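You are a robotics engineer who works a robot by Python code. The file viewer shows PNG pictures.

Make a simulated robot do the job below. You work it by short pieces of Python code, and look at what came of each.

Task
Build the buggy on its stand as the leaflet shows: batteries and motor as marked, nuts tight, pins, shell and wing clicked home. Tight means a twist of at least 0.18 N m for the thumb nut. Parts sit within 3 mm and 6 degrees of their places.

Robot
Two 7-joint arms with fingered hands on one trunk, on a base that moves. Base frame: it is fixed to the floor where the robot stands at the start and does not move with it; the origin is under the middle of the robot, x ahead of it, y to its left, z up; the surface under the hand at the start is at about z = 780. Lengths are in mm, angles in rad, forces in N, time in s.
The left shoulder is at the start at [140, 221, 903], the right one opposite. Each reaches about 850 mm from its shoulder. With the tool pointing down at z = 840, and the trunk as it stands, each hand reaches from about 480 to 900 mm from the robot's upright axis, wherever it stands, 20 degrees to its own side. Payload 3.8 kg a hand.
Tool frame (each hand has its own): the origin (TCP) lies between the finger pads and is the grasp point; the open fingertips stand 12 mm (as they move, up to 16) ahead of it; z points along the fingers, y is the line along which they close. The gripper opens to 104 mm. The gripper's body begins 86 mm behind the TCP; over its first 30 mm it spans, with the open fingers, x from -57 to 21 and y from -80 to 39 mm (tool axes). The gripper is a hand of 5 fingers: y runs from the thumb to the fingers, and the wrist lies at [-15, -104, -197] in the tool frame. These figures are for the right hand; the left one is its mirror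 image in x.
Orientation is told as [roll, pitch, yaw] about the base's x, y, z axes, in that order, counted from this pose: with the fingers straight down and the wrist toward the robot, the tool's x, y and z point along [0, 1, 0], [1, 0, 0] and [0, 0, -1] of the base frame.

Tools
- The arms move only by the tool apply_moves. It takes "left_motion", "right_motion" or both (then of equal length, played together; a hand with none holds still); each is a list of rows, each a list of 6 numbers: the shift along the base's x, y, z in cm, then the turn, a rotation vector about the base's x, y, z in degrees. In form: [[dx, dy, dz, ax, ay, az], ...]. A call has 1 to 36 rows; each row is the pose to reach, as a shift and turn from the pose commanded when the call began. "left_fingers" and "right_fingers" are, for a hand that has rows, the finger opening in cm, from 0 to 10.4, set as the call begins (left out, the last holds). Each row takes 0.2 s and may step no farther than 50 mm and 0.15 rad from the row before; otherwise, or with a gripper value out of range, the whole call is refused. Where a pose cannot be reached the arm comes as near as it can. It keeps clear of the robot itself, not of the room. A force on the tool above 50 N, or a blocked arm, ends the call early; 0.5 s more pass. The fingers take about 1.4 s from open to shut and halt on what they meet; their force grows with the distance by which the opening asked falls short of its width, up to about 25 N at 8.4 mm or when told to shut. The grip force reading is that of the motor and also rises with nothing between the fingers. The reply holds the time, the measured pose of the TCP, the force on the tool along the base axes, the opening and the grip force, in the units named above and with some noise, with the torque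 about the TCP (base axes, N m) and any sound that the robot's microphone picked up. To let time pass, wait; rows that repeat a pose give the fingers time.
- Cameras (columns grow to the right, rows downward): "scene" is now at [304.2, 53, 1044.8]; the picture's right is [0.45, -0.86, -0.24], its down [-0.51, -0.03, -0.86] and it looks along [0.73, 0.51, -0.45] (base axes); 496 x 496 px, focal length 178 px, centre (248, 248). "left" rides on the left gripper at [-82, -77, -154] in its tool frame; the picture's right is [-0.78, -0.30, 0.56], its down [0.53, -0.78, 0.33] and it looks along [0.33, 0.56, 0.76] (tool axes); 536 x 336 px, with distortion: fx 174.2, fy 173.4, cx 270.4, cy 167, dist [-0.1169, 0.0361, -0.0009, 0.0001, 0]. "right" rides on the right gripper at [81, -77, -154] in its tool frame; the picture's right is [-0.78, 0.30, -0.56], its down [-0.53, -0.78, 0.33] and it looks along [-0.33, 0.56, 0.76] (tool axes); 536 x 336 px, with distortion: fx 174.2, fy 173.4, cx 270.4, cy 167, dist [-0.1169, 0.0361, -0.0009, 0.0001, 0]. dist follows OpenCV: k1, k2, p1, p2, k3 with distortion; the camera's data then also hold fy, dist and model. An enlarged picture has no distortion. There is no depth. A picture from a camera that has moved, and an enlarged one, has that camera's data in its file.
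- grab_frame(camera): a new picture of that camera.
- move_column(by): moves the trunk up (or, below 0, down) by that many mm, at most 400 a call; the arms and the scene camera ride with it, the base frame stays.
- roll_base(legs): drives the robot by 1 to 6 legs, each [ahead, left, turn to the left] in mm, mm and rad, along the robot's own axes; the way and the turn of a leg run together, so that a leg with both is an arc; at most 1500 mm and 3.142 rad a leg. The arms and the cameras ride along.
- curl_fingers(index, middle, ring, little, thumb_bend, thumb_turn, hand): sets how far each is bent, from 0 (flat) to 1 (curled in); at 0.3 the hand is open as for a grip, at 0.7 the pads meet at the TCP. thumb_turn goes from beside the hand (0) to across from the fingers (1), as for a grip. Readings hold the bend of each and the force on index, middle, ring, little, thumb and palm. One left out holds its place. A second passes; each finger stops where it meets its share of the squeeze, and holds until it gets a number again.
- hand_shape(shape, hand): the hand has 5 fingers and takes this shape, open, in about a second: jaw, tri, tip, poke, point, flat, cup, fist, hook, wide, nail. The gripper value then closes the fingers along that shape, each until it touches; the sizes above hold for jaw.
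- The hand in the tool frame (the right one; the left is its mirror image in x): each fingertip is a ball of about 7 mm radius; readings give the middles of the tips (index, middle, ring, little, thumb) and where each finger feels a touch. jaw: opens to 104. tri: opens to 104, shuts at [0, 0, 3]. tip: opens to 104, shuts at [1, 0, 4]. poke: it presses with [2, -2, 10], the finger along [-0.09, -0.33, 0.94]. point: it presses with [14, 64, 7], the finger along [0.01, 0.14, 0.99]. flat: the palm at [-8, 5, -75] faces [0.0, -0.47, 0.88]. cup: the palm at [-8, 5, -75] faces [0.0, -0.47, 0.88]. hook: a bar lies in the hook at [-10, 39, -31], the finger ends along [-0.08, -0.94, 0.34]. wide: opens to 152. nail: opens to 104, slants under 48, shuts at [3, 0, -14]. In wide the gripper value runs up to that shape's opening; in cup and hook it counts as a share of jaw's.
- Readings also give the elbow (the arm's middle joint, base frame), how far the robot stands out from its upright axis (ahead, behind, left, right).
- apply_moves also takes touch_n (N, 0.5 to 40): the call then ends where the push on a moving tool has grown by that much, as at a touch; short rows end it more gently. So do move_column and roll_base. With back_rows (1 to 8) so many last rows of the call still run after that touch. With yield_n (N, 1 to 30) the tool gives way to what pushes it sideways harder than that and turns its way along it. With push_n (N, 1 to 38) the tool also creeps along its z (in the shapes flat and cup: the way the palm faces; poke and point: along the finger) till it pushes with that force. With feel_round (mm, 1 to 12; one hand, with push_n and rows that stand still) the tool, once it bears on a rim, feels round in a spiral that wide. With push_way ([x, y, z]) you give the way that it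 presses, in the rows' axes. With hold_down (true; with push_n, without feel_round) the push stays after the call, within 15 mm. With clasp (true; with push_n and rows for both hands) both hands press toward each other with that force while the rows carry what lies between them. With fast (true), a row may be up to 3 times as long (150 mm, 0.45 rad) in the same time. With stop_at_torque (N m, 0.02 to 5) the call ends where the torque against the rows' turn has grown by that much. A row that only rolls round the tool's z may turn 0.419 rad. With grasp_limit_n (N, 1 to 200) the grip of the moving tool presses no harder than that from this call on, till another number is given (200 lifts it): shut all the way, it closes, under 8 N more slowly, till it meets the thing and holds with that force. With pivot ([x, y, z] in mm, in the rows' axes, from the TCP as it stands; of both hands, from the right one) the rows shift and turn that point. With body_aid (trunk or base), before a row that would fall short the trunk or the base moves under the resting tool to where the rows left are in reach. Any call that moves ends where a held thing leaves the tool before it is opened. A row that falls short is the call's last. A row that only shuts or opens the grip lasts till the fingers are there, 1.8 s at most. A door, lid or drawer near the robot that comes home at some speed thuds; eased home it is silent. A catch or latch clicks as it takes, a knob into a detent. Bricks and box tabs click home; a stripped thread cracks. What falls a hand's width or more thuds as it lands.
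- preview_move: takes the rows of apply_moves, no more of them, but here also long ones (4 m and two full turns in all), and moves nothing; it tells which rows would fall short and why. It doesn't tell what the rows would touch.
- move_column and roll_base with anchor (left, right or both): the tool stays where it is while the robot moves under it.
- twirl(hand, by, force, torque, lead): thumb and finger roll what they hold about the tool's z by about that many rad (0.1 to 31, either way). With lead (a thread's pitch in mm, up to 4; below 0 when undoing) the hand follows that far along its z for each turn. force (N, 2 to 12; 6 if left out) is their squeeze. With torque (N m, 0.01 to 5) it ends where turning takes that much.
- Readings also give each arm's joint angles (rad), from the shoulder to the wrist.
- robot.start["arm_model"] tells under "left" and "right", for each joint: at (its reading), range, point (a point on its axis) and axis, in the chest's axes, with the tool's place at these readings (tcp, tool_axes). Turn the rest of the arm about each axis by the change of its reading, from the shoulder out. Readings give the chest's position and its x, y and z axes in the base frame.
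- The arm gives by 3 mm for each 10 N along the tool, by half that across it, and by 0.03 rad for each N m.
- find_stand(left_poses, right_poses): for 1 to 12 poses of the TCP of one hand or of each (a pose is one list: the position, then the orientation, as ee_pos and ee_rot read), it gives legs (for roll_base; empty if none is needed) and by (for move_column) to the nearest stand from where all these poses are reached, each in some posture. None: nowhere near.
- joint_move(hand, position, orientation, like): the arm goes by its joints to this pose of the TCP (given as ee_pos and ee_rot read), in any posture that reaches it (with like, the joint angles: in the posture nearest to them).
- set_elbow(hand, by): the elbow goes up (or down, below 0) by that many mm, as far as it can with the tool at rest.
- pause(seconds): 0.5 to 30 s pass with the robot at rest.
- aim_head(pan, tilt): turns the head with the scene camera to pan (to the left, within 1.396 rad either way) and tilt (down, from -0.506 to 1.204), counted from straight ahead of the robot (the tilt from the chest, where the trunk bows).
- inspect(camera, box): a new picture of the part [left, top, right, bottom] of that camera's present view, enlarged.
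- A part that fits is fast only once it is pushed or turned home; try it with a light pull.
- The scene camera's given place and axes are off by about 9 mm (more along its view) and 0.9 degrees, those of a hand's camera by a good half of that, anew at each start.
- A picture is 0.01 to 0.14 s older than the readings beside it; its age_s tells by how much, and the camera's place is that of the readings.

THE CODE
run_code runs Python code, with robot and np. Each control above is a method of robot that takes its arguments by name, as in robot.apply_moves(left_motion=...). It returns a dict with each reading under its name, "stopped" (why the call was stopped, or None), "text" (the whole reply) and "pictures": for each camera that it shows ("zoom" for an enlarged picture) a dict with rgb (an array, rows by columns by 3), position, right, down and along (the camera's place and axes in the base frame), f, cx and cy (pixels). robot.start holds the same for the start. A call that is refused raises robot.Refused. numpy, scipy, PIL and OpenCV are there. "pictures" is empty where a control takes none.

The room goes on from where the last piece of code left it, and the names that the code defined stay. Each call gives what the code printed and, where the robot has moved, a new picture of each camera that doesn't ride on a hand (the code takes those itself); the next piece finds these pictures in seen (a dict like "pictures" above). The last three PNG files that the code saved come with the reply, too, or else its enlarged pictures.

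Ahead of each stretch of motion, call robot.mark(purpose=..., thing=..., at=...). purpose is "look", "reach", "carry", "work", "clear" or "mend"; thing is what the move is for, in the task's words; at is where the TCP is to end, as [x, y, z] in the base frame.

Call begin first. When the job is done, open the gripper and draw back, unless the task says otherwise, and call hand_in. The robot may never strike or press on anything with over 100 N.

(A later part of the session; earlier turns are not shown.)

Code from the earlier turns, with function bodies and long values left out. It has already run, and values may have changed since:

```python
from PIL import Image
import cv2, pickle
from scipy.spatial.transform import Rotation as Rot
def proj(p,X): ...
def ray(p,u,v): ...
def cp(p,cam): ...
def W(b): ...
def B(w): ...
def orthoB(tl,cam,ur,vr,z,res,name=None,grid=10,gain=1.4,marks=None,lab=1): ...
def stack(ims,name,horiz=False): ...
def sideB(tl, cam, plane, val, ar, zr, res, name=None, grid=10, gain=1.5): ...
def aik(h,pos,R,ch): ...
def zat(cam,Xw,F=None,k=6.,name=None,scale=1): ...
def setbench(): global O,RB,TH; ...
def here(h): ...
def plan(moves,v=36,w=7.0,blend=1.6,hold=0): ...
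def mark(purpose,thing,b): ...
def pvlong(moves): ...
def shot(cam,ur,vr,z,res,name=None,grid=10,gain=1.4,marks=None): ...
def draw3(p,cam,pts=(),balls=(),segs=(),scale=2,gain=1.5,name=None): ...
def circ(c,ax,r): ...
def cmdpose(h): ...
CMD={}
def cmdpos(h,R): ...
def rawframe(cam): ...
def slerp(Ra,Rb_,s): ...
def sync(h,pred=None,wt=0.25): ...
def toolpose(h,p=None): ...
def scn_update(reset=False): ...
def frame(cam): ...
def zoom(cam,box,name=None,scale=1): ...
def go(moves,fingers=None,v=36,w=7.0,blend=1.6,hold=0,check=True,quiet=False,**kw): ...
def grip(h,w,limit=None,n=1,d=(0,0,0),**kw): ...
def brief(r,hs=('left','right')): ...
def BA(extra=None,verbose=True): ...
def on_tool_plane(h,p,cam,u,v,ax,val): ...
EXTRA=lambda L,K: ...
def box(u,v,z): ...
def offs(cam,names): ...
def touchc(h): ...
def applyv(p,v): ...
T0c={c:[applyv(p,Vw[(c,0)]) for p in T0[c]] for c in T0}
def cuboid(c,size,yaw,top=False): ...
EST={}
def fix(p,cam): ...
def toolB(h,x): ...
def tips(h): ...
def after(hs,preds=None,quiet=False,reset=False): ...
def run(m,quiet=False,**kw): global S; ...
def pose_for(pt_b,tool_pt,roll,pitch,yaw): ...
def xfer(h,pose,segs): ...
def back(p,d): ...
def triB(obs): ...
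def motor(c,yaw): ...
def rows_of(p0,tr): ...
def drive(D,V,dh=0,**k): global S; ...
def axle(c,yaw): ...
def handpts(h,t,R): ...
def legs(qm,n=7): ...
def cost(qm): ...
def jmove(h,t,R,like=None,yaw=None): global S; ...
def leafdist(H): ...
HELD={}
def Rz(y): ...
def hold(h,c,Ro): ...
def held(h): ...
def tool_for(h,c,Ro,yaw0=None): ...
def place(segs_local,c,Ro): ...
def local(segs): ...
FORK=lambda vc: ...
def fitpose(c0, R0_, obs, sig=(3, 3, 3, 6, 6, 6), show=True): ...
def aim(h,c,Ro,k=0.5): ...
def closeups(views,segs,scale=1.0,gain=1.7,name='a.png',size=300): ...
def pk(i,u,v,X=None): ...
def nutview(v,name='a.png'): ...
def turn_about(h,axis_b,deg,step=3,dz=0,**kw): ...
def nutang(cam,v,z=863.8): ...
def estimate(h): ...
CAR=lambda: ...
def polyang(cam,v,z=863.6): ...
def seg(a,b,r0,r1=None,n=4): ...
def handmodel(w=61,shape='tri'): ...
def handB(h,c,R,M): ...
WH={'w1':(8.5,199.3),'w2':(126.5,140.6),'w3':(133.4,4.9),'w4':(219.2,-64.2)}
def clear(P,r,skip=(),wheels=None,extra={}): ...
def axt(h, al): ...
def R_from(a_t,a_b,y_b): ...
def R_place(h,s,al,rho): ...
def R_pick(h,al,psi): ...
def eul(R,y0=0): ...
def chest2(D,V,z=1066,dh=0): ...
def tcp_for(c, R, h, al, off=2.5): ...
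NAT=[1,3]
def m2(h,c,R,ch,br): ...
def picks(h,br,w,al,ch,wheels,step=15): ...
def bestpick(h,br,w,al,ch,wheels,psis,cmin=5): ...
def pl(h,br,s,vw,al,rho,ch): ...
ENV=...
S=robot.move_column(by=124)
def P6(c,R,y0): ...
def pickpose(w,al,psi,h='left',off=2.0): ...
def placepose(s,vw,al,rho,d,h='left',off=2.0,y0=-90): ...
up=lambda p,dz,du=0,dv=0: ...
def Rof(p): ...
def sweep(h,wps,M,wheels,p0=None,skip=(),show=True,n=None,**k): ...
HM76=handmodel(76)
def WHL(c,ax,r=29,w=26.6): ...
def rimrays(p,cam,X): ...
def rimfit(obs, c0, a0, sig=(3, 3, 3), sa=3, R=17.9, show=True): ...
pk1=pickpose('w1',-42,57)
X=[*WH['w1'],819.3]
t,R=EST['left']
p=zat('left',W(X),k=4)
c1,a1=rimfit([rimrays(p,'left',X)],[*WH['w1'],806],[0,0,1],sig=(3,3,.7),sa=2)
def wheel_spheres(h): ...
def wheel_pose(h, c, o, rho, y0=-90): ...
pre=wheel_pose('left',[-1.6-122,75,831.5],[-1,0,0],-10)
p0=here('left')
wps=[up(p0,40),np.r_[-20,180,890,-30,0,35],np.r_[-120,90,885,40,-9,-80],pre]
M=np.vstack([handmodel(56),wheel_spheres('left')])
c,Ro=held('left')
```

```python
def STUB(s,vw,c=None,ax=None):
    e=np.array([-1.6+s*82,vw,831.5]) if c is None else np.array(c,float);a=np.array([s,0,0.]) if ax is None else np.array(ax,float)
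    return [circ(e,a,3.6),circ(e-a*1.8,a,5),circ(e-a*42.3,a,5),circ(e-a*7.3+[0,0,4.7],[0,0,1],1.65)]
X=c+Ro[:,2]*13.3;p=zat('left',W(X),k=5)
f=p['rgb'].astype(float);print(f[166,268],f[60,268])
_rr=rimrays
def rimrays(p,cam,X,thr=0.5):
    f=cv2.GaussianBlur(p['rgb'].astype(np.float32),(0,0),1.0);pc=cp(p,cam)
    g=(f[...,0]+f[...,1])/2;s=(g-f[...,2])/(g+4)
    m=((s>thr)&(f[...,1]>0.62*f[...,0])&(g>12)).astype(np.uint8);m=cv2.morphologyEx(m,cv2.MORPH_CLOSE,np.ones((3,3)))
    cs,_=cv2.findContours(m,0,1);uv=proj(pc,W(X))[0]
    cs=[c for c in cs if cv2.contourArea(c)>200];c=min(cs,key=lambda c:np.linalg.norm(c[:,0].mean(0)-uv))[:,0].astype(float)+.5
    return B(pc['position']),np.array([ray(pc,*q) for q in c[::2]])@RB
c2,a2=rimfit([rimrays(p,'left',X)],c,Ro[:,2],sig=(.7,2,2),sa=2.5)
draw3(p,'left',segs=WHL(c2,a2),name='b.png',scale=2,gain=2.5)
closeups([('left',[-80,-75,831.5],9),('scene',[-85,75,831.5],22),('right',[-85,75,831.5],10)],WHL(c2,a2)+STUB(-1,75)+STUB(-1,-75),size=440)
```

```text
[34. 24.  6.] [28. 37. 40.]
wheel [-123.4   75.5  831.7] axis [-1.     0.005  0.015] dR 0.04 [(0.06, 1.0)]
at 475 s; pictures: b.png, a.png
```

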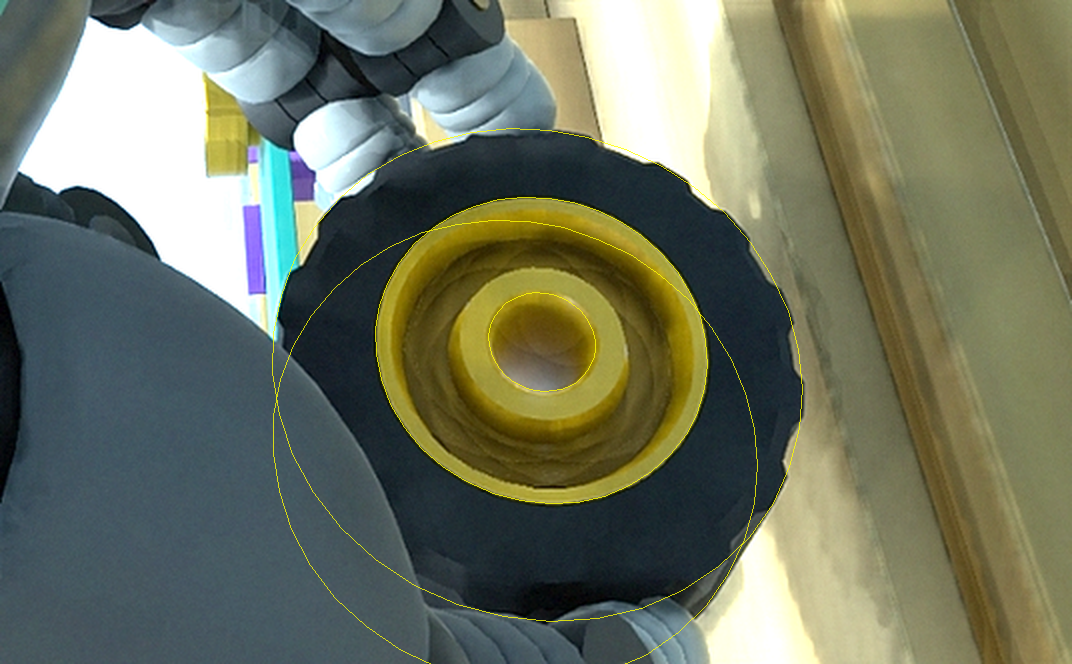

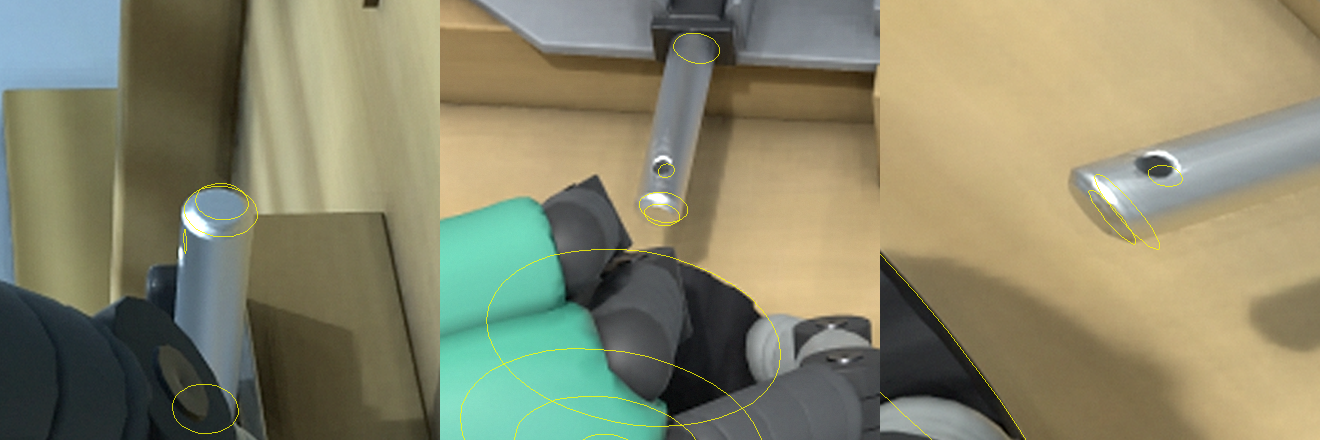

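```python
def RoA(a):
    a=np.array(a,float);x=np.cross([0,1,0.],a);x/=np.linalg.norm(x);return np.array([x,np.cross(a,x),a]).T
hold('left',c2,RoA(a2))
dE=(EST['left'][0]-CMD['left'][0])@RB
def wp_(c,o,rho,h='left'):
    T=wheel_pose(h,c,o,rho);T[:3]-=(EST[h][0]-CMD[h][0])@RB;return T
wps=[wp_([-104,75.6,832.0],[-1,0,0],-10),wp_([-53.5,75.3,831.8],[-1,0,0],-10)]
print(np.round(wps,1))
mark('work','wheel',wps[-1])
go({'left':wps},v=10,touch_n=5)
c,Ro=held('left');X=c+Ro[:,2]*13.3;p=zat('left',W(X),k=5)
c2,a2=rimfit([rimrays(p,'left',X)],c,Ro[:,2],sig=(1,2,2),sa=2.5)
closeups([('left',X,6),('scene',c,14),('right',c,6)],WHL(c2,a2)+STUB(-1,75.5),size=440,gain=2.2)
```

```text
[[-109.3   72.9  834.3   49.1  -10.   -89.9]
 [ -58.8   72.6  834.1   49.1  -10.   -89.9]]
t 478.7 stopped=None
 left B[-58.2, 71.8, 834.9] F[-0.7, -0.1, -0.8] T[-0.02, 0.01, -0.01] w47.4 g20.4 ff[10.6, 9.0, 0.0, 0.1, 19.4] q[1.0, 1.0, -1.5, 1.9, 0.1, -0.1, 0.0]
 left_touch: [[-8.1, 26.1, 4.5], [9.3, 25.0, 3.7], -, -, [-0.2, -30.3, 2.9]]
  cmd left [-58.7, 72.5, 834.1, 49.1, -10.0, -90.0] est-cmd [0.6, -0.3, 0.1] tips [-9.2, 29.9, 4.1] [-0.2, -35.5, 2.7]
wheel [-53.4  75.5 831.6] axis [-1.     0.01   0.004] dR 0.08 [(0.04, 1.0)]
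at 479 s; pictures: scene, a.png
```

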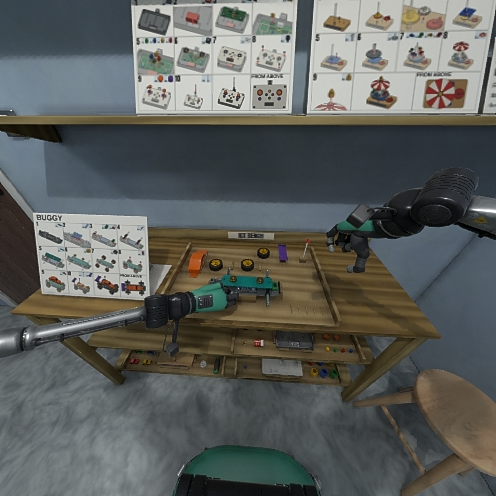

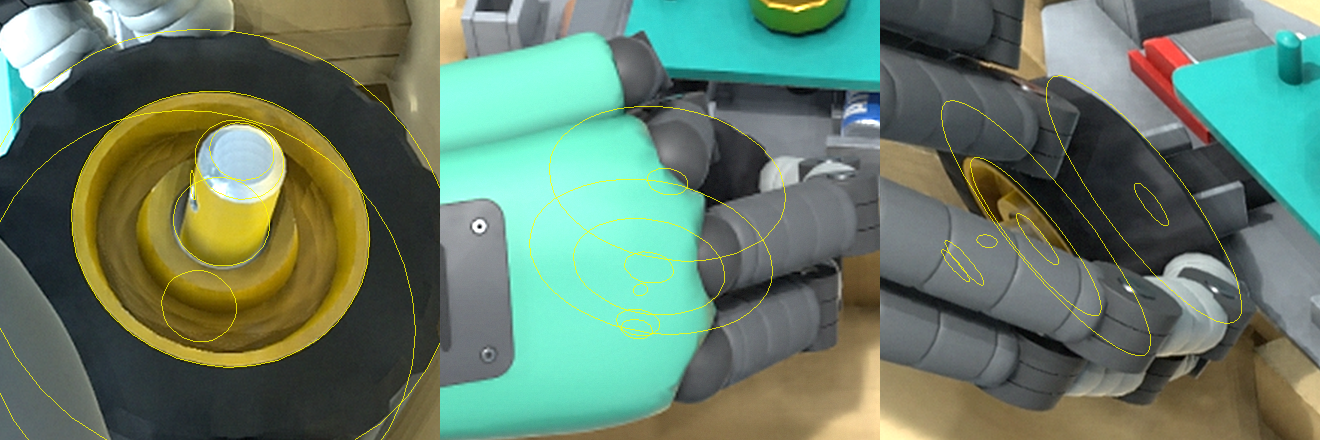

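```python
mark('clear','wheel',back(here('left'),50))
grip('left',74)
ENV['NL']=[-67,-40,46,104,802,861]
pk3=pickpose('w3',-42,5);p0=here('left')
wps=[back(p0,50),np.r_[-40,50,925,20,-5,-60],up(pk3,85),up(pk3,36)]
sweep('left',wps[1:]+[up(pk3,6)],HM76,['w2','w4'],p0=wps[0])
mark('reach','wheel',pk3)
go({'left':wps},fingers={'left':76})
print(S['left_fingertips'],B(S['left_elbow']).round(0))
X=[*WH['w3'],819.3];p=zat('left',W(X),k=4)
c1,a1=rimfit([rimrays(p,'left',X)],[*WH['w3'],806],[0,0,1],sig=(3,3,.3),sa=.3)
draw3(p,'left',segs=WHL(c1,a1),name='b.png',scale=1.5)
closeups([('scene',[-60,75,831],12),('right',[-60,75,831],6),('scene',[-80,-75,831],20)],WHL([-53.4,75.5,831],[-1,0,0])+STUB(-1,75.5)+STUB(-1,-75),size=440)
```

```text
t 480.2 stopped=None
 left B[-58.4, 71.9, 835.0] F[-0.1, -1.0, -0.2] T[0.04, -0.01, 0.0] w76.0 g0.1 ff[0.0, 0.0, 0.0, 0.0, 0.0] q[1.0, 1.0, -1.5, 1.9, 0.1, -0.1, 0.0]
 left_mean force: [-0.04, -0.15, 0.05] | right_mean force: [-0.24, -0.09, -0.01]
  cmd left [-58.8, 72.4, 834.1, 49.1, -10.0, -90.0] est-cmd [0.4, -0.3, 0.1] tips [-8.6, 44.5, 3.6] [-0.4, -44.8, 3.2]
least clearance (7.8, 'tray', 9, [133.0, 7.0, 816.0, -42.0, 0.0, 5.0])
t 485.3 stopped=None
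 left B[132.9, 7.3, 846.6] F[0.6, -0.6, -0.3] T[-0.01, -0.01, 0.02] w78.3 g0.0 ff[0.0, 0.0, 0.0, 0.0, 0.0] q[1.2, 0.4, -1.4, 0.8, 1.5, -0.4, 0.6]
  cmd left [133.1, 7.1, 846.5, -42.0, 0.0, 5.0] est-cmd [-0.2, -0.4, 0.2] tips [-9.3, 44.9, 4.1] [0.2, -46.0, 3.8]
[[-9.3, 44.9, 4.1], [8.7, 44.8, 3.4], [25.3, -6.7, -56.4], [36.0, -8.6, -61.9], [0.2, -46.0, 3.8]] [-276.  264. 1070.]
wheel [132.8   4.2 806.1] axis [-0.001  0.     1.   ] dR 0.22 [(0.11, 0.85)]
at 485 s; pictures: scene, b.png, a.png
```

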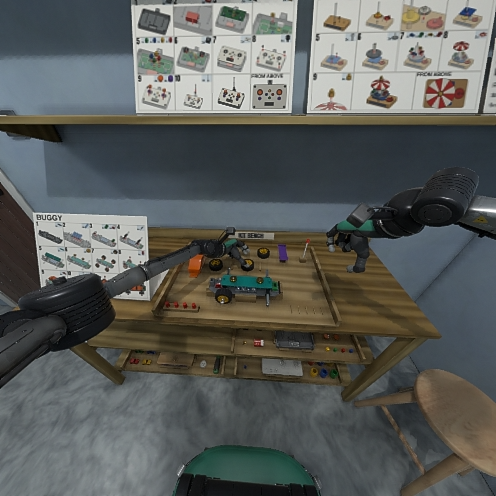

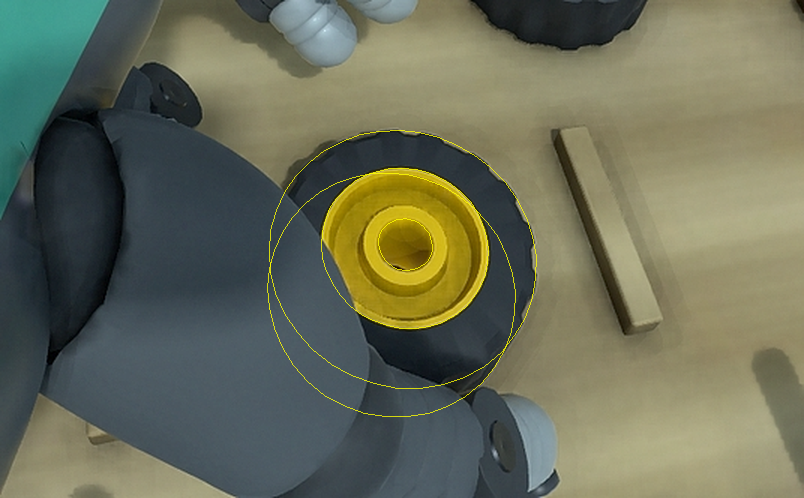

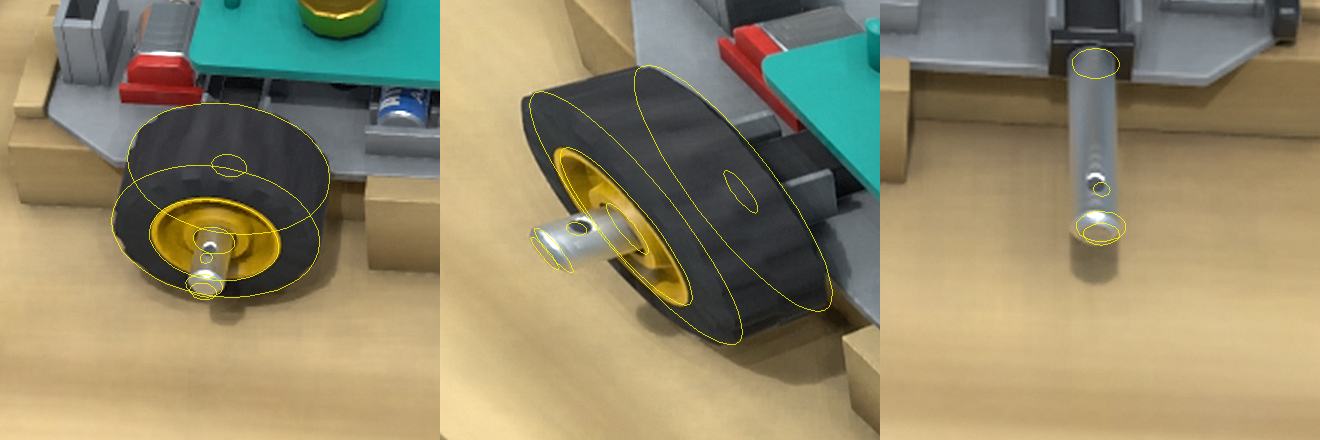

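```python
def grab_wheel(w,al,psi,c1,off=2.6,h='left'):
    R=R_pick(h,al,psi);T=P6(tcp_for([c1[0],c1[1],806],R,h,al,off)+R[:,1]*2.0,R,psi);T[:3]-=(EST[h][0]-CMD[h][0])@RB*[1,1,0]
    go({h:[T]},v=14)
    X=[c1[0],c1[1],819.3];p=zat(h,W(X),k=4)
    c,a=rimfit([rimrays(p,h,X)],[c1[0],c1[1],806],[0,0,1],sig=(3,3,.5),sa=.3)
    d=tcp_for([c[0],c[1],806],R,h,al,off)+R[:,1]*2.0-B(EST[h][0]);d[2]=0;print('shift',d.round(1))
    if np.linalg.norm(d)>4: raise RuntimeError('off')
    grip(h,40,limit=20,n=3,d=d)
    p=zat(h,W(X),k=4);c,a=rimfit([rimrays(p,h,X)],c,[0,0,1],sig=(3,3,.7),sa=2)
    draw3(p,h,segs=WHL(c,a),name='a.png',scale=1.5);hold(h,c,RoA(a));print(HELD[h][0].round(1),HELD[h][1][:,2].round(3))
grab_wheel('w3',-42,5,c1)
```

```text
t 486.8 stopped=None
 left B[135.6, 7.1, 811.4] F[-1.2, 0.7, 1.2] T[-0.01, -0.04, 0.0] w78.0 g0.1 ff[0.1, 0.8, 0.0, 0.1, 0.0] q[1.2, 0.3, -1.3, 0.7, 1.6, -0.4, 0.4]
 left_touch: [-, [13.4, 44.7, 11.5], -, -, -]
  cmd left [134.7, 7.0, 811.1, -42.0, 0.0, 5.0] est-cmd [0.1, -0.3, 0.1] tips [-9.3, 44.9, 4.1] [0.2, -46.0, 3.8]
wheel [132.4   4.3 806.4] axis [-0.001  0.001  1.   ] dR 0.29 [(0.07, 1.0)]
shift [-0.6 -0.1  0. ]
t 488.3 stopped=None
 left B[134.0, 7.4, 811.9] F[0.2, 0.2, -0.6] T[-0.02, 0.02, 0.0] w46.6 g20.1 ff[9.5, 9.8, 0.0, 0.1, 19.4] q[1.2, 0.3, -1.3, 0.7, 1.6, -0.4, 0.4]
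 left_mean force: [-0.15, -0.09, 0.18] | left_touch: [[-8.8, 25.0, 4.3], [8.1, 25.8, 3.8], -, -, [0.7, -31.2, 3.1]] | right_mean force: [-0.03, -0.25, 0.04]
  cmd left [134.1, 7.0, 811.1, -42.0, 0.1, 4.9] est-cmd [0.0, -0.6, 0.3] tips [-8.8, 30.3, 4.1] [-0.3, -34.5, 3.3]
wheel [130.8   4.3 806.8] axis [-0.012 -0.     1.   ] dR 0.21 [(0.08, 1.0)]
[ 1.7 -3.4  4.6] [-0.669 -0.014 -0.743]
at 488 s; pictures: scene, a.png
```

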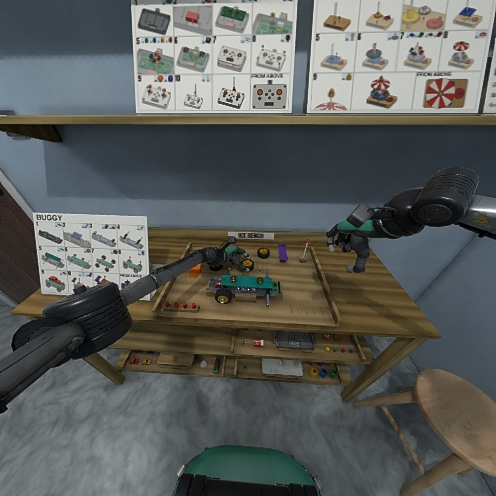

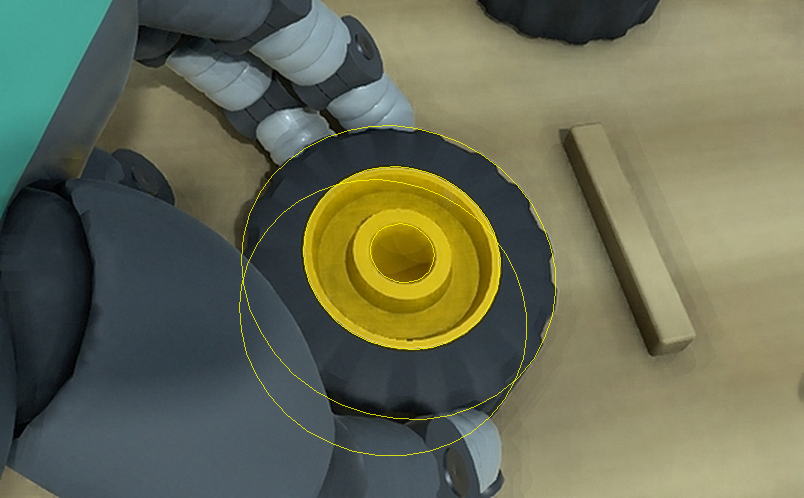

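```python
pre=wheel_pose('left',[-1.6-118,-74.3,832.5],[-1,0,0],8);print(pre.round(1))
p0=here('left');wps=[up(p0,45),np.r_[90,-5,920,-25,2,-12],np.r_[-85,-65,915,30,7,-70],up(pre,22,-2),pre]
M=np.vstack([handmodel(56),wheel_spheres('left')])
sweep('left',wps[1:-1],M,['w2','w4'],p0=wps[0])
mark('carry','wheel',wheel_pose('left',[-1.6-53,-75,831.5],[-1,0,0],8))
pvlong({'left':wps+[wheel_pose('left',[-1.6-53,-75,831.5],[-1,0,0],8)]})
go({'left':wps})
print(S['left_fingertips'],B(S['left_elbow']).round(0))
c,Ro=held('left');X=c+Ro[:,2]*13.3;p=zat('left',W(X),k=5)
c2,a2=rimfit([rimrays(p,'left',X)],c,Ro[:,2],sig=(.7,2,2),sa=2.5)
draw3(p,'left',segs=WHL(c2,a2),name='b.png',scale=1.5,gain=2.5)
closeups([('left',[-75,75,831.5],7),('scene',[-90,-75,831.5],16),('right',[-90,-75,831.5],6)],WHL(c2,a2)+STUB(-1,75.5)+STUB(-1,-74.3),size=440)
```

```text
[-124.1  -78.   833.8   48.1    8.   -89.2]
least clearance (17.5, 'stubNR', 81, [-115.0, -75.0, 871.0, 43.0, 8.0, -84.0])
9 ['every row is in reach']
t 493.3 stopped=None
 left B[-124.6, -78.8, 834.9] F[-0.1, -0.1, -0.6] T[-0.02, 0.0, 0.0] w46.8 g19.6 ff[9.9, 9.6, 0.0, 0.0, 19.5] q[1.5, 0.5, -2.0, 2.0, 0.2, -0.8, 0.3]
 left_touch: [[-9.0, 25.4, 4.7], [8.7, 25.2, 4.6], -, -, [0.3, -31.5, 3.0]]
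  cmd left [-124.2, -78.0, 833.8, 48.1, 8.0, -89.1] est-cmd [-0.2, -0.8, 0.6] tips [-8.8, 30.3, 4.1] [-0.3, -34.5, 3.3]
[[-8.8, 30.3, 4.1], [8.1, 29.8, 4.2], [25.2, -4.8, -65.1], [37.5, -5.7, -69.7], [-0.3, -34.5, 3.3]] [-270.  304. 1120.]
wheel [-120.   -74.8  833.3] axis [-1.    -0.01  -0.005] dR 0.08 [(0.06, 1.0)]
at 493 s; pictures: scene, b.png, a.png
```

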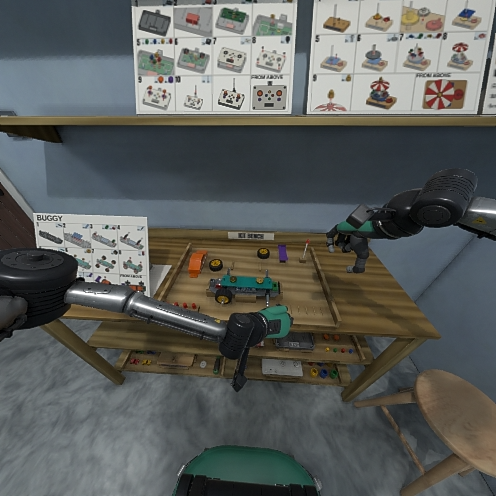

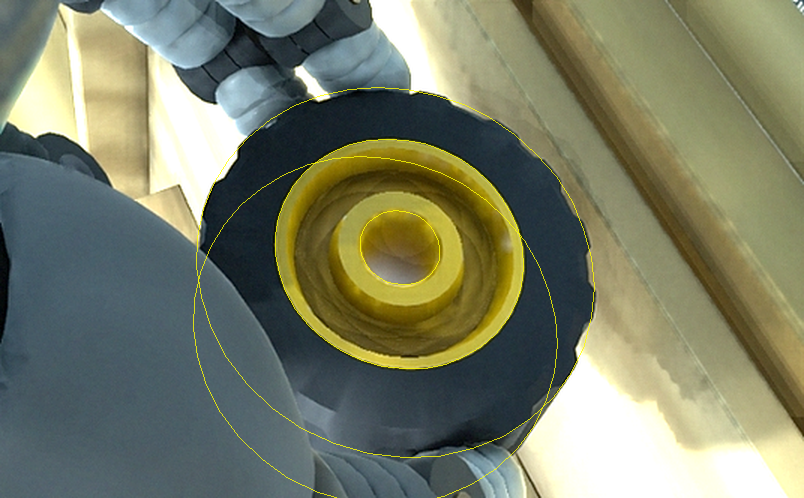

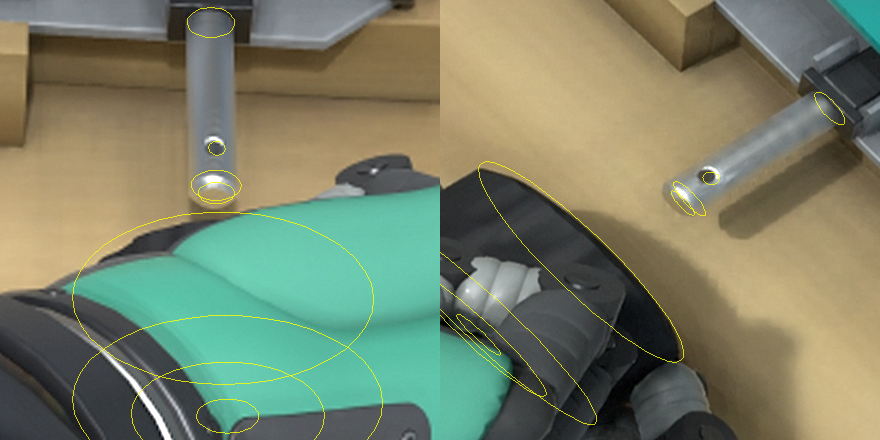

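```python
hold('left',c2,RoA(a2))
wps=[wp_([-104,-74.0,832.0],[-1,0,0],8),wp_([-54.3,-74.2,831.8],[-1,0,0],8)]
mark('work','wheel',wps[-1])
go({'left':wps},v=10,touch_n=5)
c,Ro=held('left');X=c+Ro[:,2]*13.3;p=zat('left',W(X),k=5)
c2,a2=rimfit([rimrays(p,'left',X)],c,Ro[:,2],sig=(1,2,2),sa=2.5)
closeups([('left',X,6),('right',c,5)],WHL(c2,a2)+STUB(-1,-74),size=440,gain=2.2)
```

```text
t 496.5 stopped=None
 left B[-59.2, -77.4, 831.4] F[-1.1, 0.3, 0.5] T[0.03, -0.01, 0.01] w46.8 g19.6 ff[10.0, 9.7, 0.1, 0.0, 19.7] q[1.5, 0.4, -2.0, 1.8, 0.3, -0.6, 0.2]
 left_touch: [[-8.7, 25.2, 4.0], [7.9, 24.9, 4.0], -, -, [0.2, -30.5, 2.7]]
  cmd left [-58.6, -77.3, 832.4, 47.8, 8.0, -89.6] est-cmd [0.3, 0.1, -0.3] tips [-9.1, 29.6, 4.5] [-0.3, -34.5, 3.3]
wheel [-54.4 -73.1 831.2] axis [-1.     0.003 -0.004] dR 0.11 [(0.05, 1.0)]
at 497 s; pictures: scene, a.png
```

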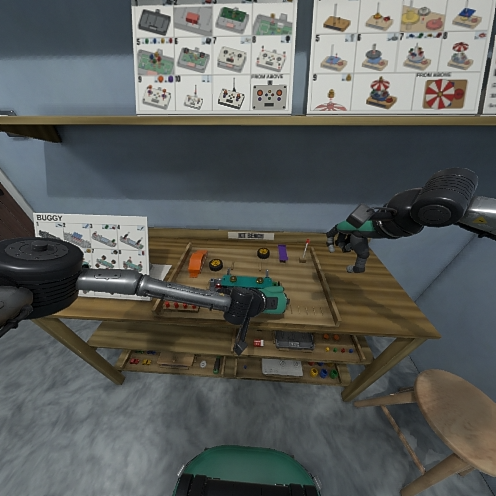

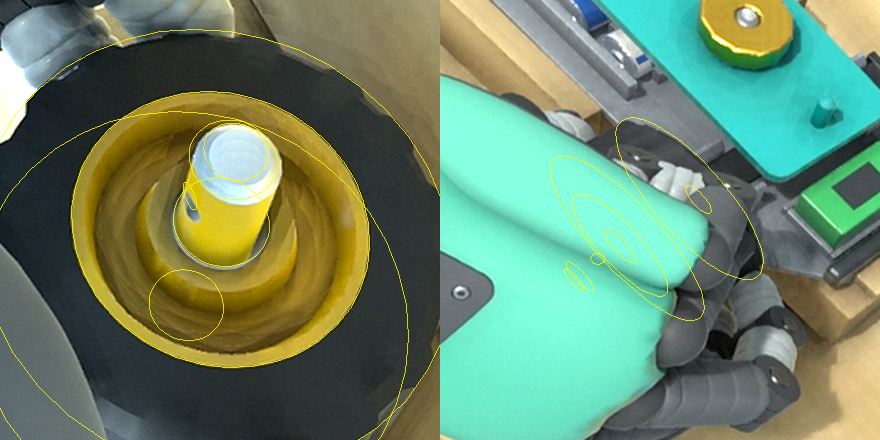

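```python
mark('clear','wheel',back(here('left'),50))
grip('left',74)
ENV['NR']=[-68,-41,-103,-45,802,861]
p0=here('left')
go({'left':[back(p0,50),np.r_[-75,-30,975,42,0,-60]]})
F=cp(frame('scene'),'scene');o=B(F['position']);print(o)
def onz(uv,z): d=ray(F,*uv)@RB;return o+d*(z-o[2])/d[2]
bl,br_=onz((42,293),781),onz((150,300),781);e=(br_-bl)/np.linalg.norm(br_-bl)
for uv,b in[((33,212),bl),((146,216),br_)]:
    d=ray(F,*uv)@RB;t=((b-o)@e)/(d@e);print(b.round(0),(o+t*d).round(0))
x,y,th=S['robot x, y, heading'];print(Rz(-np.degrees(th))@(np.array(S['chest position'])-[x,y,0]))
closeups([('scene',[-60,0,831],6),('right',[-60,-75,831],4)],[],size=490)
```

```text
t 498.0 stopped=None
 left B[-58.8, -77.3, 831.0] F[-0.8, 0.2, 0.8] T[0.04, -0.01, 0.0] w75.5 g0.0 ff[0.0, 0.0, 0.0, 0.0, 0.0] q[1.5, 0.4, -2.0, 1.8, 0.3, -0.6, 0.2]
 left_mean force: [-0.32, 0.0, 0.07] | right_mean force: [0.21, -0.02, 0.0]
  cmd left [-58.4, -77.4, 832.3, 47.8, 8.0, -89.5] est-cmd [0.4, 0.2, -0.4] tips [-9.3, 43.8, 3.2] [-0.5, -44.9, 3.1]
t 500.0 stopped=None
 left B[-74.4, -31.4, 974.7] F[0.9, 0.8, 0.6] T[-0.01, 0.04, 0.03] w75.5 g0.1 ff[0.0, 0.1, 0.0, 0.0, 0.0] q[1.7, 0.6, -1.8, 2.1, 0.5, -1.2, 0.5]
  cmd left [-74.9, -30.0, 975.1, 42.0, -0.1, -60.0] est-cmd [0.3, -0.4, -0.4] tips [-9.3, 43.8, 3.2] [-0.5, -44.9, 3.1]
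[-433.10344714  -32.34021089 1327.56241214]
[-42. 783. 781.] [ 111.  781. 1045.]
[-48. 354. 781.] [  98.  351. 1048.]
[  -0.6537854     1.95257898 1191.5       ]
at 500 s; pictures: scene, a.png
```

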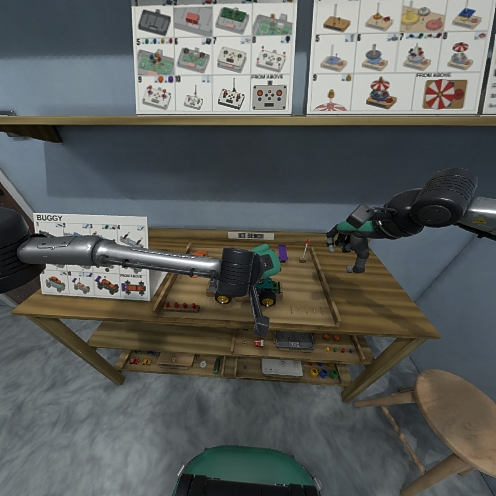

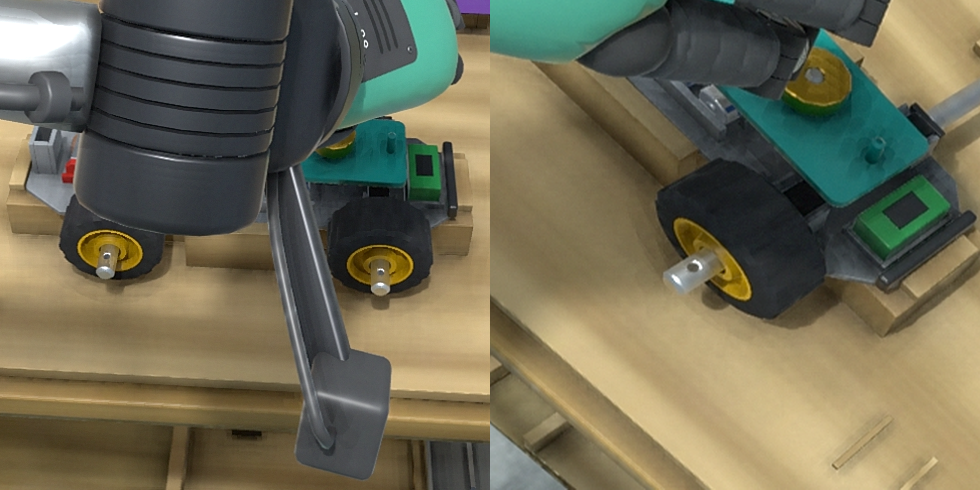

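```python
def chest2(D,V,z=1066,dh=0):
    zs=[921.1,1066,1191.5];bow=np.radians(np.polyval(np.polyfit(zs,[27.6,14.6,5.8],2),z));x=np.polyval(np.polyfit(zs,[104.2,45.5,0],2),z)
    Rz_=Rot.from_euler('z',TH+np.radians(dh)).as_matrix();return (W([-D,V,0])+Rz_@np.array([x,0,z]),Rz_@Rot.from_euler('y',bow).as_matrix())
def dleaf(P):
    a=np.array([-50,781.]);b=np.array([100,1050.]);q=P[...,[0,2]]-a;t=np.clip(q@(b-a)/((b-a)@(b-a)),0,1);d=np.linalg.norm(q-t[...,None]*(b-a),axis=-1)
    return np.hypot(d,np.maximum(345-P[...,1],0))
def m2(h,c,R,ch,br):
    r=aik(h,W(c),RB@R,ch)
    if r is None: return (-1,0,None,None)
    M=r[1][br].max(0);E=B(r[2]);w=c+R@[15 if h=='left' else -15,-104,-197]
    ok=(E[:,2]>880)&(dleaf(E)>85)&(np.min([dleaf(E+(w-E)*s) for s in(.25,.5,.75)],0)>60)
    M=np.where(ok,M,-1);i=M.argmax();k=r[1][br][:,i].argmax();return (M[i],(M>0.05).sum()*5,r[0][br][k,i],E[i])
ENV['leaf']=[-55,130,345,700,780,1047];h='left'
for D in(410,425):
  for V in(-30,-60):
    for z in(1040,1070,1100):
      for al in (45,50,55):
        ch=chest2(D,V,z)
        print(D,V,z,al,'w2',bestpick(h,NAT,'w2',al,ch,['w2','w4'],range(-150,31,10)),'FL',pl(h,NAT,1,75,al,-10,ch),'w4',bestpick(h,NAT,'w4',al,ch,['w4'],range(-170,31,10)),'FR',pl(h,NAT,1,-75,al,6,ch))
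```

```text
410 -30 1040 45 w2 (-1, None, None) FL (0.27, 55) w4 (0.92, -130, 9.0, 70) FR (0.36, 80)
410 -30 1040 50 w2 (-1, None, None) FL (0.33, 65) w4 (0.94, -130, 7.8, 55) FR (0.43, 90)
410 -30 1040 55 w2 (-1, None, None) FL (0.36, 30) w4 (0.93, -130, 6.7, 50) FR (0.51, 95)
410 -30 1070 45 w2 (-1, None, None) FL (0.24, 55) w4 (0.88, -130, 9.0, 85) FR (0.3, 100)
410 -30 1070 50 w2 (-1, None, None) FL (0.33, 65) w4 (0.99, -120, 5.4, 70) FR (0.42, 100)
410 -30 1070 55 w2 (-1, None, None) FL (0.4, 80) w4 (0.84, -130, 6.7, 60) FR (0.5, 100)
410 -30 1100 45 w2 (-1, None, None) FL (0.18, 50) w4 (0.83, -130, 9.0, 140) FR (-1.0, 0)
410 -30 1100 50 w2 (-1, None, None) FL (0.3, 75) w4 (0.94, -120, 5.4, 80) FR (0.31, 140)
410 -30 1100 55 w2 (-1, None, None) FL (0.4, 95) w4 (0.75, -130, 6.7, 80) FR (0.45, 120)
410 -60 1040 45 w2 (-1, None, None) FL (0.23, 50) w4 (0.94, -130, 9.0, 65) FR (0.36, 75)
410 -60 1040 50 w2 (-1, None, None) FL (0.3, 60) w4 (0.96, -130, 7.8, 55) FR (0.42, 85)
410 -60 1040 55 w2 (-1, None, None) FL (0.36, 75) w4 (0.9, -130, 6.7, 50) FR (0.49, 85)
410 -60 1070 45 w2 (-1, None, None) FL (0.2, 45) w4 (0.92, -130, 9.0, 80) FR (0.32, 85)
410 -60 1070 50 w2 (-1, None, None) FL (0.29, 65) w4 (1.0, -120, 5.4, 60) FR (0.43, 90)
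410 -60 1070 55 w2 (-1, None, None) FL (0.38, 75) w4 (0.82, -130, 6.7, 60) FR (0.49, 100)
410 -60 1100 45 w2 (-1, None, None) FL (0.14, 40) w4 (0.85, -130, 9.0, 135) FR (-1.0, 0)
410 -60 1100 50 w2 (-1, None, None) FL (0.26, 65) w4 (0.99, -120, 5.4, 75) FR (0.38, 105)
410 -60 1100 55 w2 (-1, None, None) FL (0.35, 85) w4 (0.73, -130, 6.7, 75) FR (0.49, 105)
425 -30 1040 45 w2 (-1, None, None) FL (0.22, 50) w4 (0.88, -130, 9.0, 75) FR (0.28, 85)
425 -30 1040 50 w2 (-1, None, None) FL (0.3, 60) w4 (0.99, -120, 5.4, 65) FR (0.38, 90)
425 -30 1040 55 w2 (-1, None, None) FL (0.37, 75) w4 (0.89, -130, 6.7, 50) FR (0.46, 95)
425 -30 1070 45 w2 (-1, None, None) FL (0.17, 45) w4 (0.84, -130, 9.0, 90) FR (-1.0, 0)
425 -30 1070 50 w2 (-1, None, None) FL (0.28, 60) w4 (0.95, -120, 5.4, 70) FR (0.32, 115)
425 -30 1070 55 w2 (-1, None, None) FL (0.38, 85) w4 (0.8, -130, 6.7, 65) FR (0.45, 105)
425 -30 1100 45 w2 (-1, None, None) FL (-1.0, 0) w4 (0.78, -130, 9.0, 140) FR (-1.0, 0)
425 -30 1100 50 w2 (-1, None, None) FL (0.23, 65) w4 (0.9, -120, 5.4, 85) FR (-1.0, 0)
425 -30 1100 55 w2 (-1, None, None) FL (0.34, 95) w4 (0.71, -130, 6.7, 115) FR (0.3, 145)
425 -60 1040 45 w2 (-1, None, None) FL (0.18, 45) w4 (0.92, -130, 9.0, 70) FR (0.29, 75)
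425 -60 1040 50 w2 (-1, None, None) FL (0.26, 55) w4 (0.98, -120, 5.4, 65) FR (0.39, 85)
425 -60 1040 55 w2 (-1, None, None) FL (0.35, 70) w4 (0.86, -130, 6.7, 50) FR (0.46, 90)
425 -60 1070 45 w2 (-1, None, None) FL (0.12, 35) w4 (0.88, -130, 9.0, 85) FR (-1.0, 0)
425 -60 1070 50 w2 (-1, None, None) FL (0.24, 60) w4 (1.0, -120, 5.4, 70) FR (0.35, 95)
425 -60 1070 55 w2 (-1, None, None) FL (0.33, 75) w4 (0.79, -130, 6.7, 60) FR (0.46, 100)
425 -60 1100 45 w2 (-1, None, None) FL (-1.0, 0) w4 (0.81, -130, 9.0, 140) FR (-1.0, 0)
425 -60 1100 50 w2 (-1, None, None) FL (0.18, 55) w4 (0.95, -120, 5.4, 80) FR (-1.0, 0)
425 -60 1100 55 w2 (-1, None, None) FL (0.31, 80) w4 (0.69, -130, 6.7, 105) FR (0.42, 120)
at 500 s; pictures: none, as the robot has not moved
```

```python
ch=chest2(412,-30,1055);HM76=handmodel(74)
for al in(45,50):
  for psi in range(-100,101,10):
    R=R_pick(h,al,psi);c=tcp_for([*WH['w2'],806],R,h,al,3.6);P,r=handB(h,c,R,HM76);tipm=HM76[:,2]>-5
    a=clear(P[~tipm],r[~tipm],wheels=['w4']);b=clear(P[tipm],r[tipm],skip=('tray','bench'),wheels=['w4']);m=m2(h,c,R,ch,NAT)
    print(al,psi,a[:2],HM76[~tipm][a[2],:3].round(0),b[:2],'m %.2f %d'%m[:2],None if m[2] is None else m[2].round(1))
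orthoB(T0c['left'],'left',[20,290],[40,290],793,3.2,'a.png',grid=20,gain=1.8)
shot('scene',[20,290],[40,290],793,3.2,'b.png',grid=20)
```

```text
45 -100 (-16.3, 'shell') [  0. -56. -25.] (1.5, 'shell') m 0.40 75 [-0.7  1.9  0.6  2.1  2.3 -0.3 -1.8]
45 -90 (-13.7, 'shell') [  0. -56. -25.] (0.9, 'shell') m 0.31 90 [-0.4  2.2  0.2  2.2 -1.1 -0.1  1.8]
45 -80 (-9.4, 'shell') [  0. -56. -25.] (1.6, 'shell') m 0.24 90 [-0.4  2.3  0.3  2.3 -0.2 -0.3  1.1]
45 -70 (-3.5, 'shell') [  0. -56. -25.] (3.7, 'shell') m 0.19 85 [-0.4  2.3  0.3  2.3  0.  -0.5  1. ]
45 -60 (-4.4, 'NL') [  85.  -83. -163.] (6.9, 'shell') m 0.17 80 [-0.5  2.4  0.4  2.3  0.2 -0.7  1. ]
45 -50 (-18.9, 'NL') [  85.  -83. -163.] (11.2, 'shell') m 0.18 75 [-0.6  2.4  0.6  2.3  0.4 -1.   1. ]
45 -40 (-18.9, 'NL') [  85.  -83. -163.] (16.6, 'shell') m 0.21 70 [-0.9  2.3  0.8  2.3  0.5 -1.2  0.9]
45 -30 (-9.6, 'deck') [  85.  -83. -163.] (23.2, 'shell') m 0.28 80 [ 2.2  0.7 -2.2  2.2  0.6 -1.4  1. ]
45 -20 (-25.9, 'pegs') [  85.  -83. -163.] (30.4, 'shell') m 0.36 85 [ 2.2  0.6 -2.2  2.2  0.7 -1.5  1.1]
45 -10 (-22.1, 'pegs') [  85.  -83. -163.] (37.9, 'shell') m 0.38 90 [ 2.2  0.5 -2.1  2.1  0.8 -1.6  1.2]
45 0 (-0.4, 'deck') [  85.  -83. -163.] (40.6, 'plate') m 0.34 60 [ 2.2  0.4 -2.2  1.9  1.  -1.7  1.3]
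45 10 (3.4, 'stubFL') [  1. -49. -47.] (33.1, 'shell') m 0.32 50 [ 2.2  0.3 -2.2  1.8  1.1 -1.7  1.4]
45 20 (1.8, 'stubFL') [  1. -49. -47.] (25.6, 'shell') m 0.29 45 [ 2.2  0.2 -2.3  1.7  1.3 -1.7  1.5]
45 30 (4.7, 'stubFL') [  0. -56. -25.] (18.8, 'shell') m 0.24 35 [ 2.2  0.2 -2.3  1.6  1.4 -1.8  1.5]
45 40 (5.9, 'stubFL') [  0. -56. -25.] (12.9, 'shell') m 0.22 30 [ 2.2  0.1 -2.3  1.4  1.6 -1.8  1.5]
45 50 (9.8, 'shell') [-8. 49. -8.] (8.3, 'shell') m 0.16 25 [ 2.2  0.  -2.4  1.3  1.7 -1.8  1.6]
45 60 (2.3, 'shell') [ -9.  59. -30.] (4.9, 'shell') m 0.12 15 [ 2.1  0.  -2.4  1.1  1.8 -1.9  1.6]
45 70 (-4.8, 'shell') [ -9.  59. -30.] (3.0, 'shell') m 0.07 5 [ 2.1 -0.  -2.5  1.   2.  -1.9  1.6]
45 80 (-10.3, 'shell') [ -9.  59. -30.] (2.4, 'shell') m -0.01 0 [ 2.  -0.1 -2.5  0.8  2.1 -2.   1.7]
45 90 (-14.2, 'shell') [  9.  59. -30.] (2.9, 'shell') m -0.07 0 [ 2.  -0.1 -2.6  0.6  2.2 -2.1  1.7]
45 100 (-18.5, 'shell') [  9.  59. -30.] (2.6, 'shell') m -0.09 0 [ 1.9 -0.4  2.5  0.5 -3.  -2.1  1.5]
50 -100 (-16.6, 'shell') [  0. -56. -25.] (1.5, 'shell') m 0.37 80 [-0.4  2.2  0.2  2.1 -2.1 -0.2  2.6]
50 -90 (-13.7, 'shell') [  0. -56. -25.] (0.9, 'shell') m 0.27 90 [-0.4  2.2  0.2  2.2 -0.9 -0.2  1.6]
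50 -80 (-9.1, 'shell') [  0. -56. -25.] (1.6, 'shell') m 0.21 90 [-0.4  2.3  0.2  2.3 -0.5 -0.4  1.3]
50 -70 (-2.9, 'shell') [  0. -56. -25.] (3.7, 'shell') m 0.16 85 [-0.5  2.4  0.3  2.4 -0.1 -0.6  1.2]
50 -60 (-6.6, 'NL') [  85.  -83. -163.] (6.7, 'shell') m 0.15 80 [-0.6  2.4  0.4  2.4  0.1 -0.8  1. ]
50 -50 (-25.7, 'NL') [  85.  -83. -163.] (10.9, 'shell') m 0.16 75 [-0.8  2.3  0.7  2.3  0.3 -1.1  0.9]
50 -40 (-33.5, 'NL') [  85.  -83. -163.] (16.4, 'shell') m 0.21 70 [ 2.2  0.8 -2.3  2.3  0.4 -1.3  0.9]
50 -30 (-15.6, 'deck') [  85.  -83. -163.] (22.9, 'shell') m 0.28 80 [ 2.2  0.7 -2.2  2.2  0.5 -1.5  1. ]
50 -20 (-27.1, 'deck') [  85.  -83. -163.] (30.2, 'shell') m 0.37 85 [ 2.2  0.6 -2.2  2.1  0.6 -1.6  1.1]
50 -10 (-27.1, 'deck') [  85.  -83. -163.] (37.9, 'shell') m 0.36 70 [ 2.2  0.4 -2.2  2.   0.8 -1.7  1.2]
50 0 (-7.4, 'bay') [  85.  -83. -163.] (40.6, 'plate') m 0.32 50 [ 2.2  0.3 -2.2  1.9  1.  -1.7  1.3]
50 10 (-2.8, 'stubFR') [  85.  -83. -163.] (33.3, 'shell') m 0.28 45 [ 2.2  0.2 -2.3  1.8  1.2 -1.7  1.4]
50 20 (-0.1, 'stubFL') [  1. -49. -47.] (25.7, 'shell') m 0.24 40 [ 2.2  0.2 -2.3  1.6  1.3 -1.8  1.4]
50 30 (3.8, 'stubFL') [  0. -56. -25.] (18.9, 'shell') m 0.23 30 [ 2.2  0.1 -2.3  1.5  1.5 -1.8  1.4]
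50 40 (6.3, 'stubFL') [  0. -56. -25.] (13.1, 'shell') m 0.16 25 [ 2.2  0.  -2.4  1.3  1.6 -1.8  1.5]
50 50 (7.1, 'w4') [  85.  -83. -163.] (8.4, 'shell') m 0.13 15 [ 2.1 -0.  -2.4  1.2  1.7 -1.9  1.5]
50 60 (3.6, 'shell') [ -9.  59. -30.] (5.0, 'shell') m 0.07 5 [ 2.1 -0.1 -2.5  1.   1.9 -1.9  1.5]
50 70 (-3.9, 'shell') [ -9.  59. -30.] (3.0, 'shell') m -0.00 0 [ 2.  -0.1 -2.5  0.8  1.9 -2.   1.5]
50 80 (-9.9, 'shell') [ -9.  59. -30.] (2.5, 'shell') m -0.08 0 [ 2.  -0.1 -2.6  0.6  2.1 -2.1  1.5]
50 90 (-14.2, 'shell') [  9.  59. -30.] (2.9, 'shell') m -0.14 0 [ 1.8 -0.4  2.4  0.3 -3.  -2.1  1.3]
50 100 (-18.7, 'shell') [  9.  59. -30.] (2.7, 'shell') m -1.00 0 None
at 500 s; pictures: a.png, b.png
```

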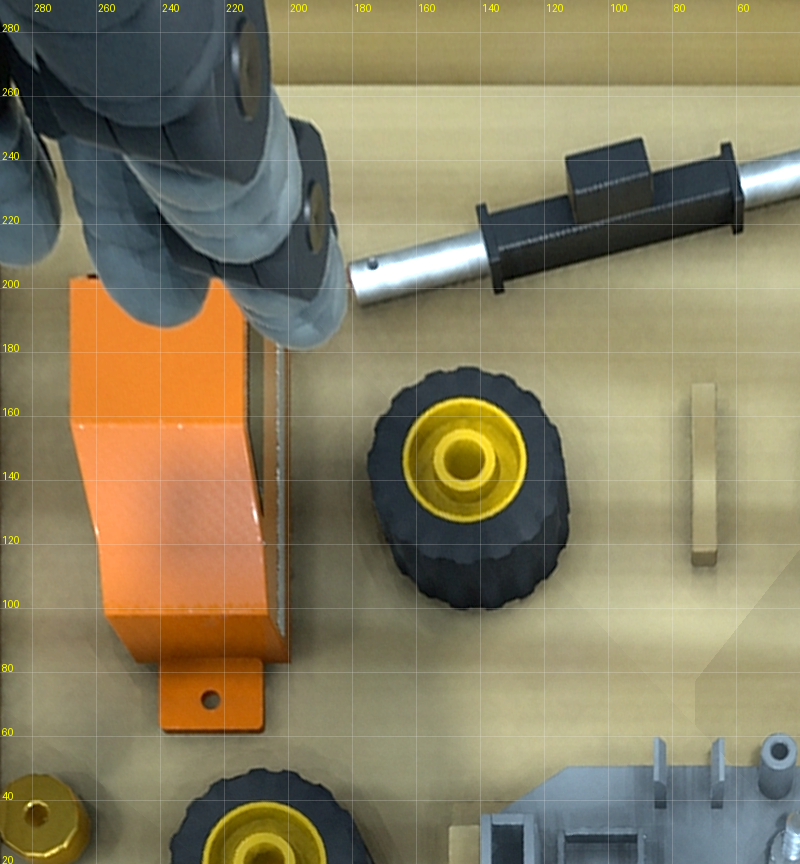

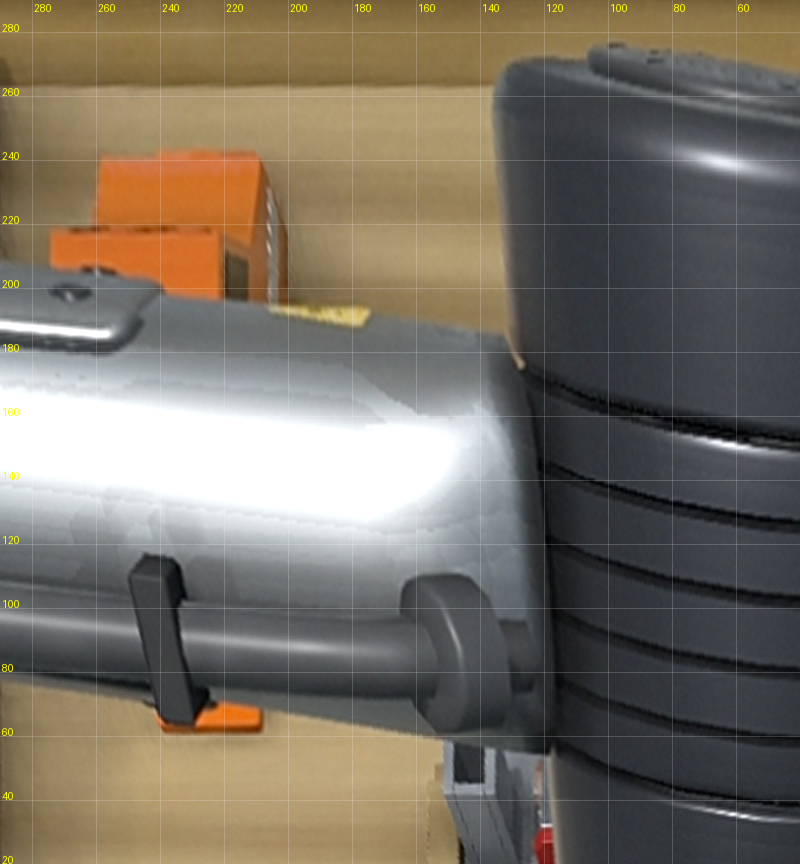

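```python
a=sideB(T0c['scene'],'scene','v',200,[50,250],[785,850],5.5,None,grid=10,gain=1.7)
b=sideB(T0c['left'],'left','v',200,[50,250],[785,850],5.5,None,grid=10,gain=1.7)
stack([a,b],'a.png',False)
for c_ in('scene','left','right'): print(c_,B(cp(T0c[c_][0],c_)['position']).round(0),B(cp(frame(c_),c_)['position']).round(0))
Image.fromarray(frame('left')['rgb']).resize((1072,672),Image.LANCZOS).save('b.png')
Image.fromarray(frame('right')['rgb']).resize((1072,672),Image.LANCZOS).save('c.png')
```

```text
scene [-282. -187. 1042.] [-433.  -32. 1328.]
left [-172.   77. 1217.] [-254.  -48. 1040.]
right [-107. -190. 1291.] [-190. -175. 1200.]
at 500 s; pictures: a.png, b.png, c.png
```

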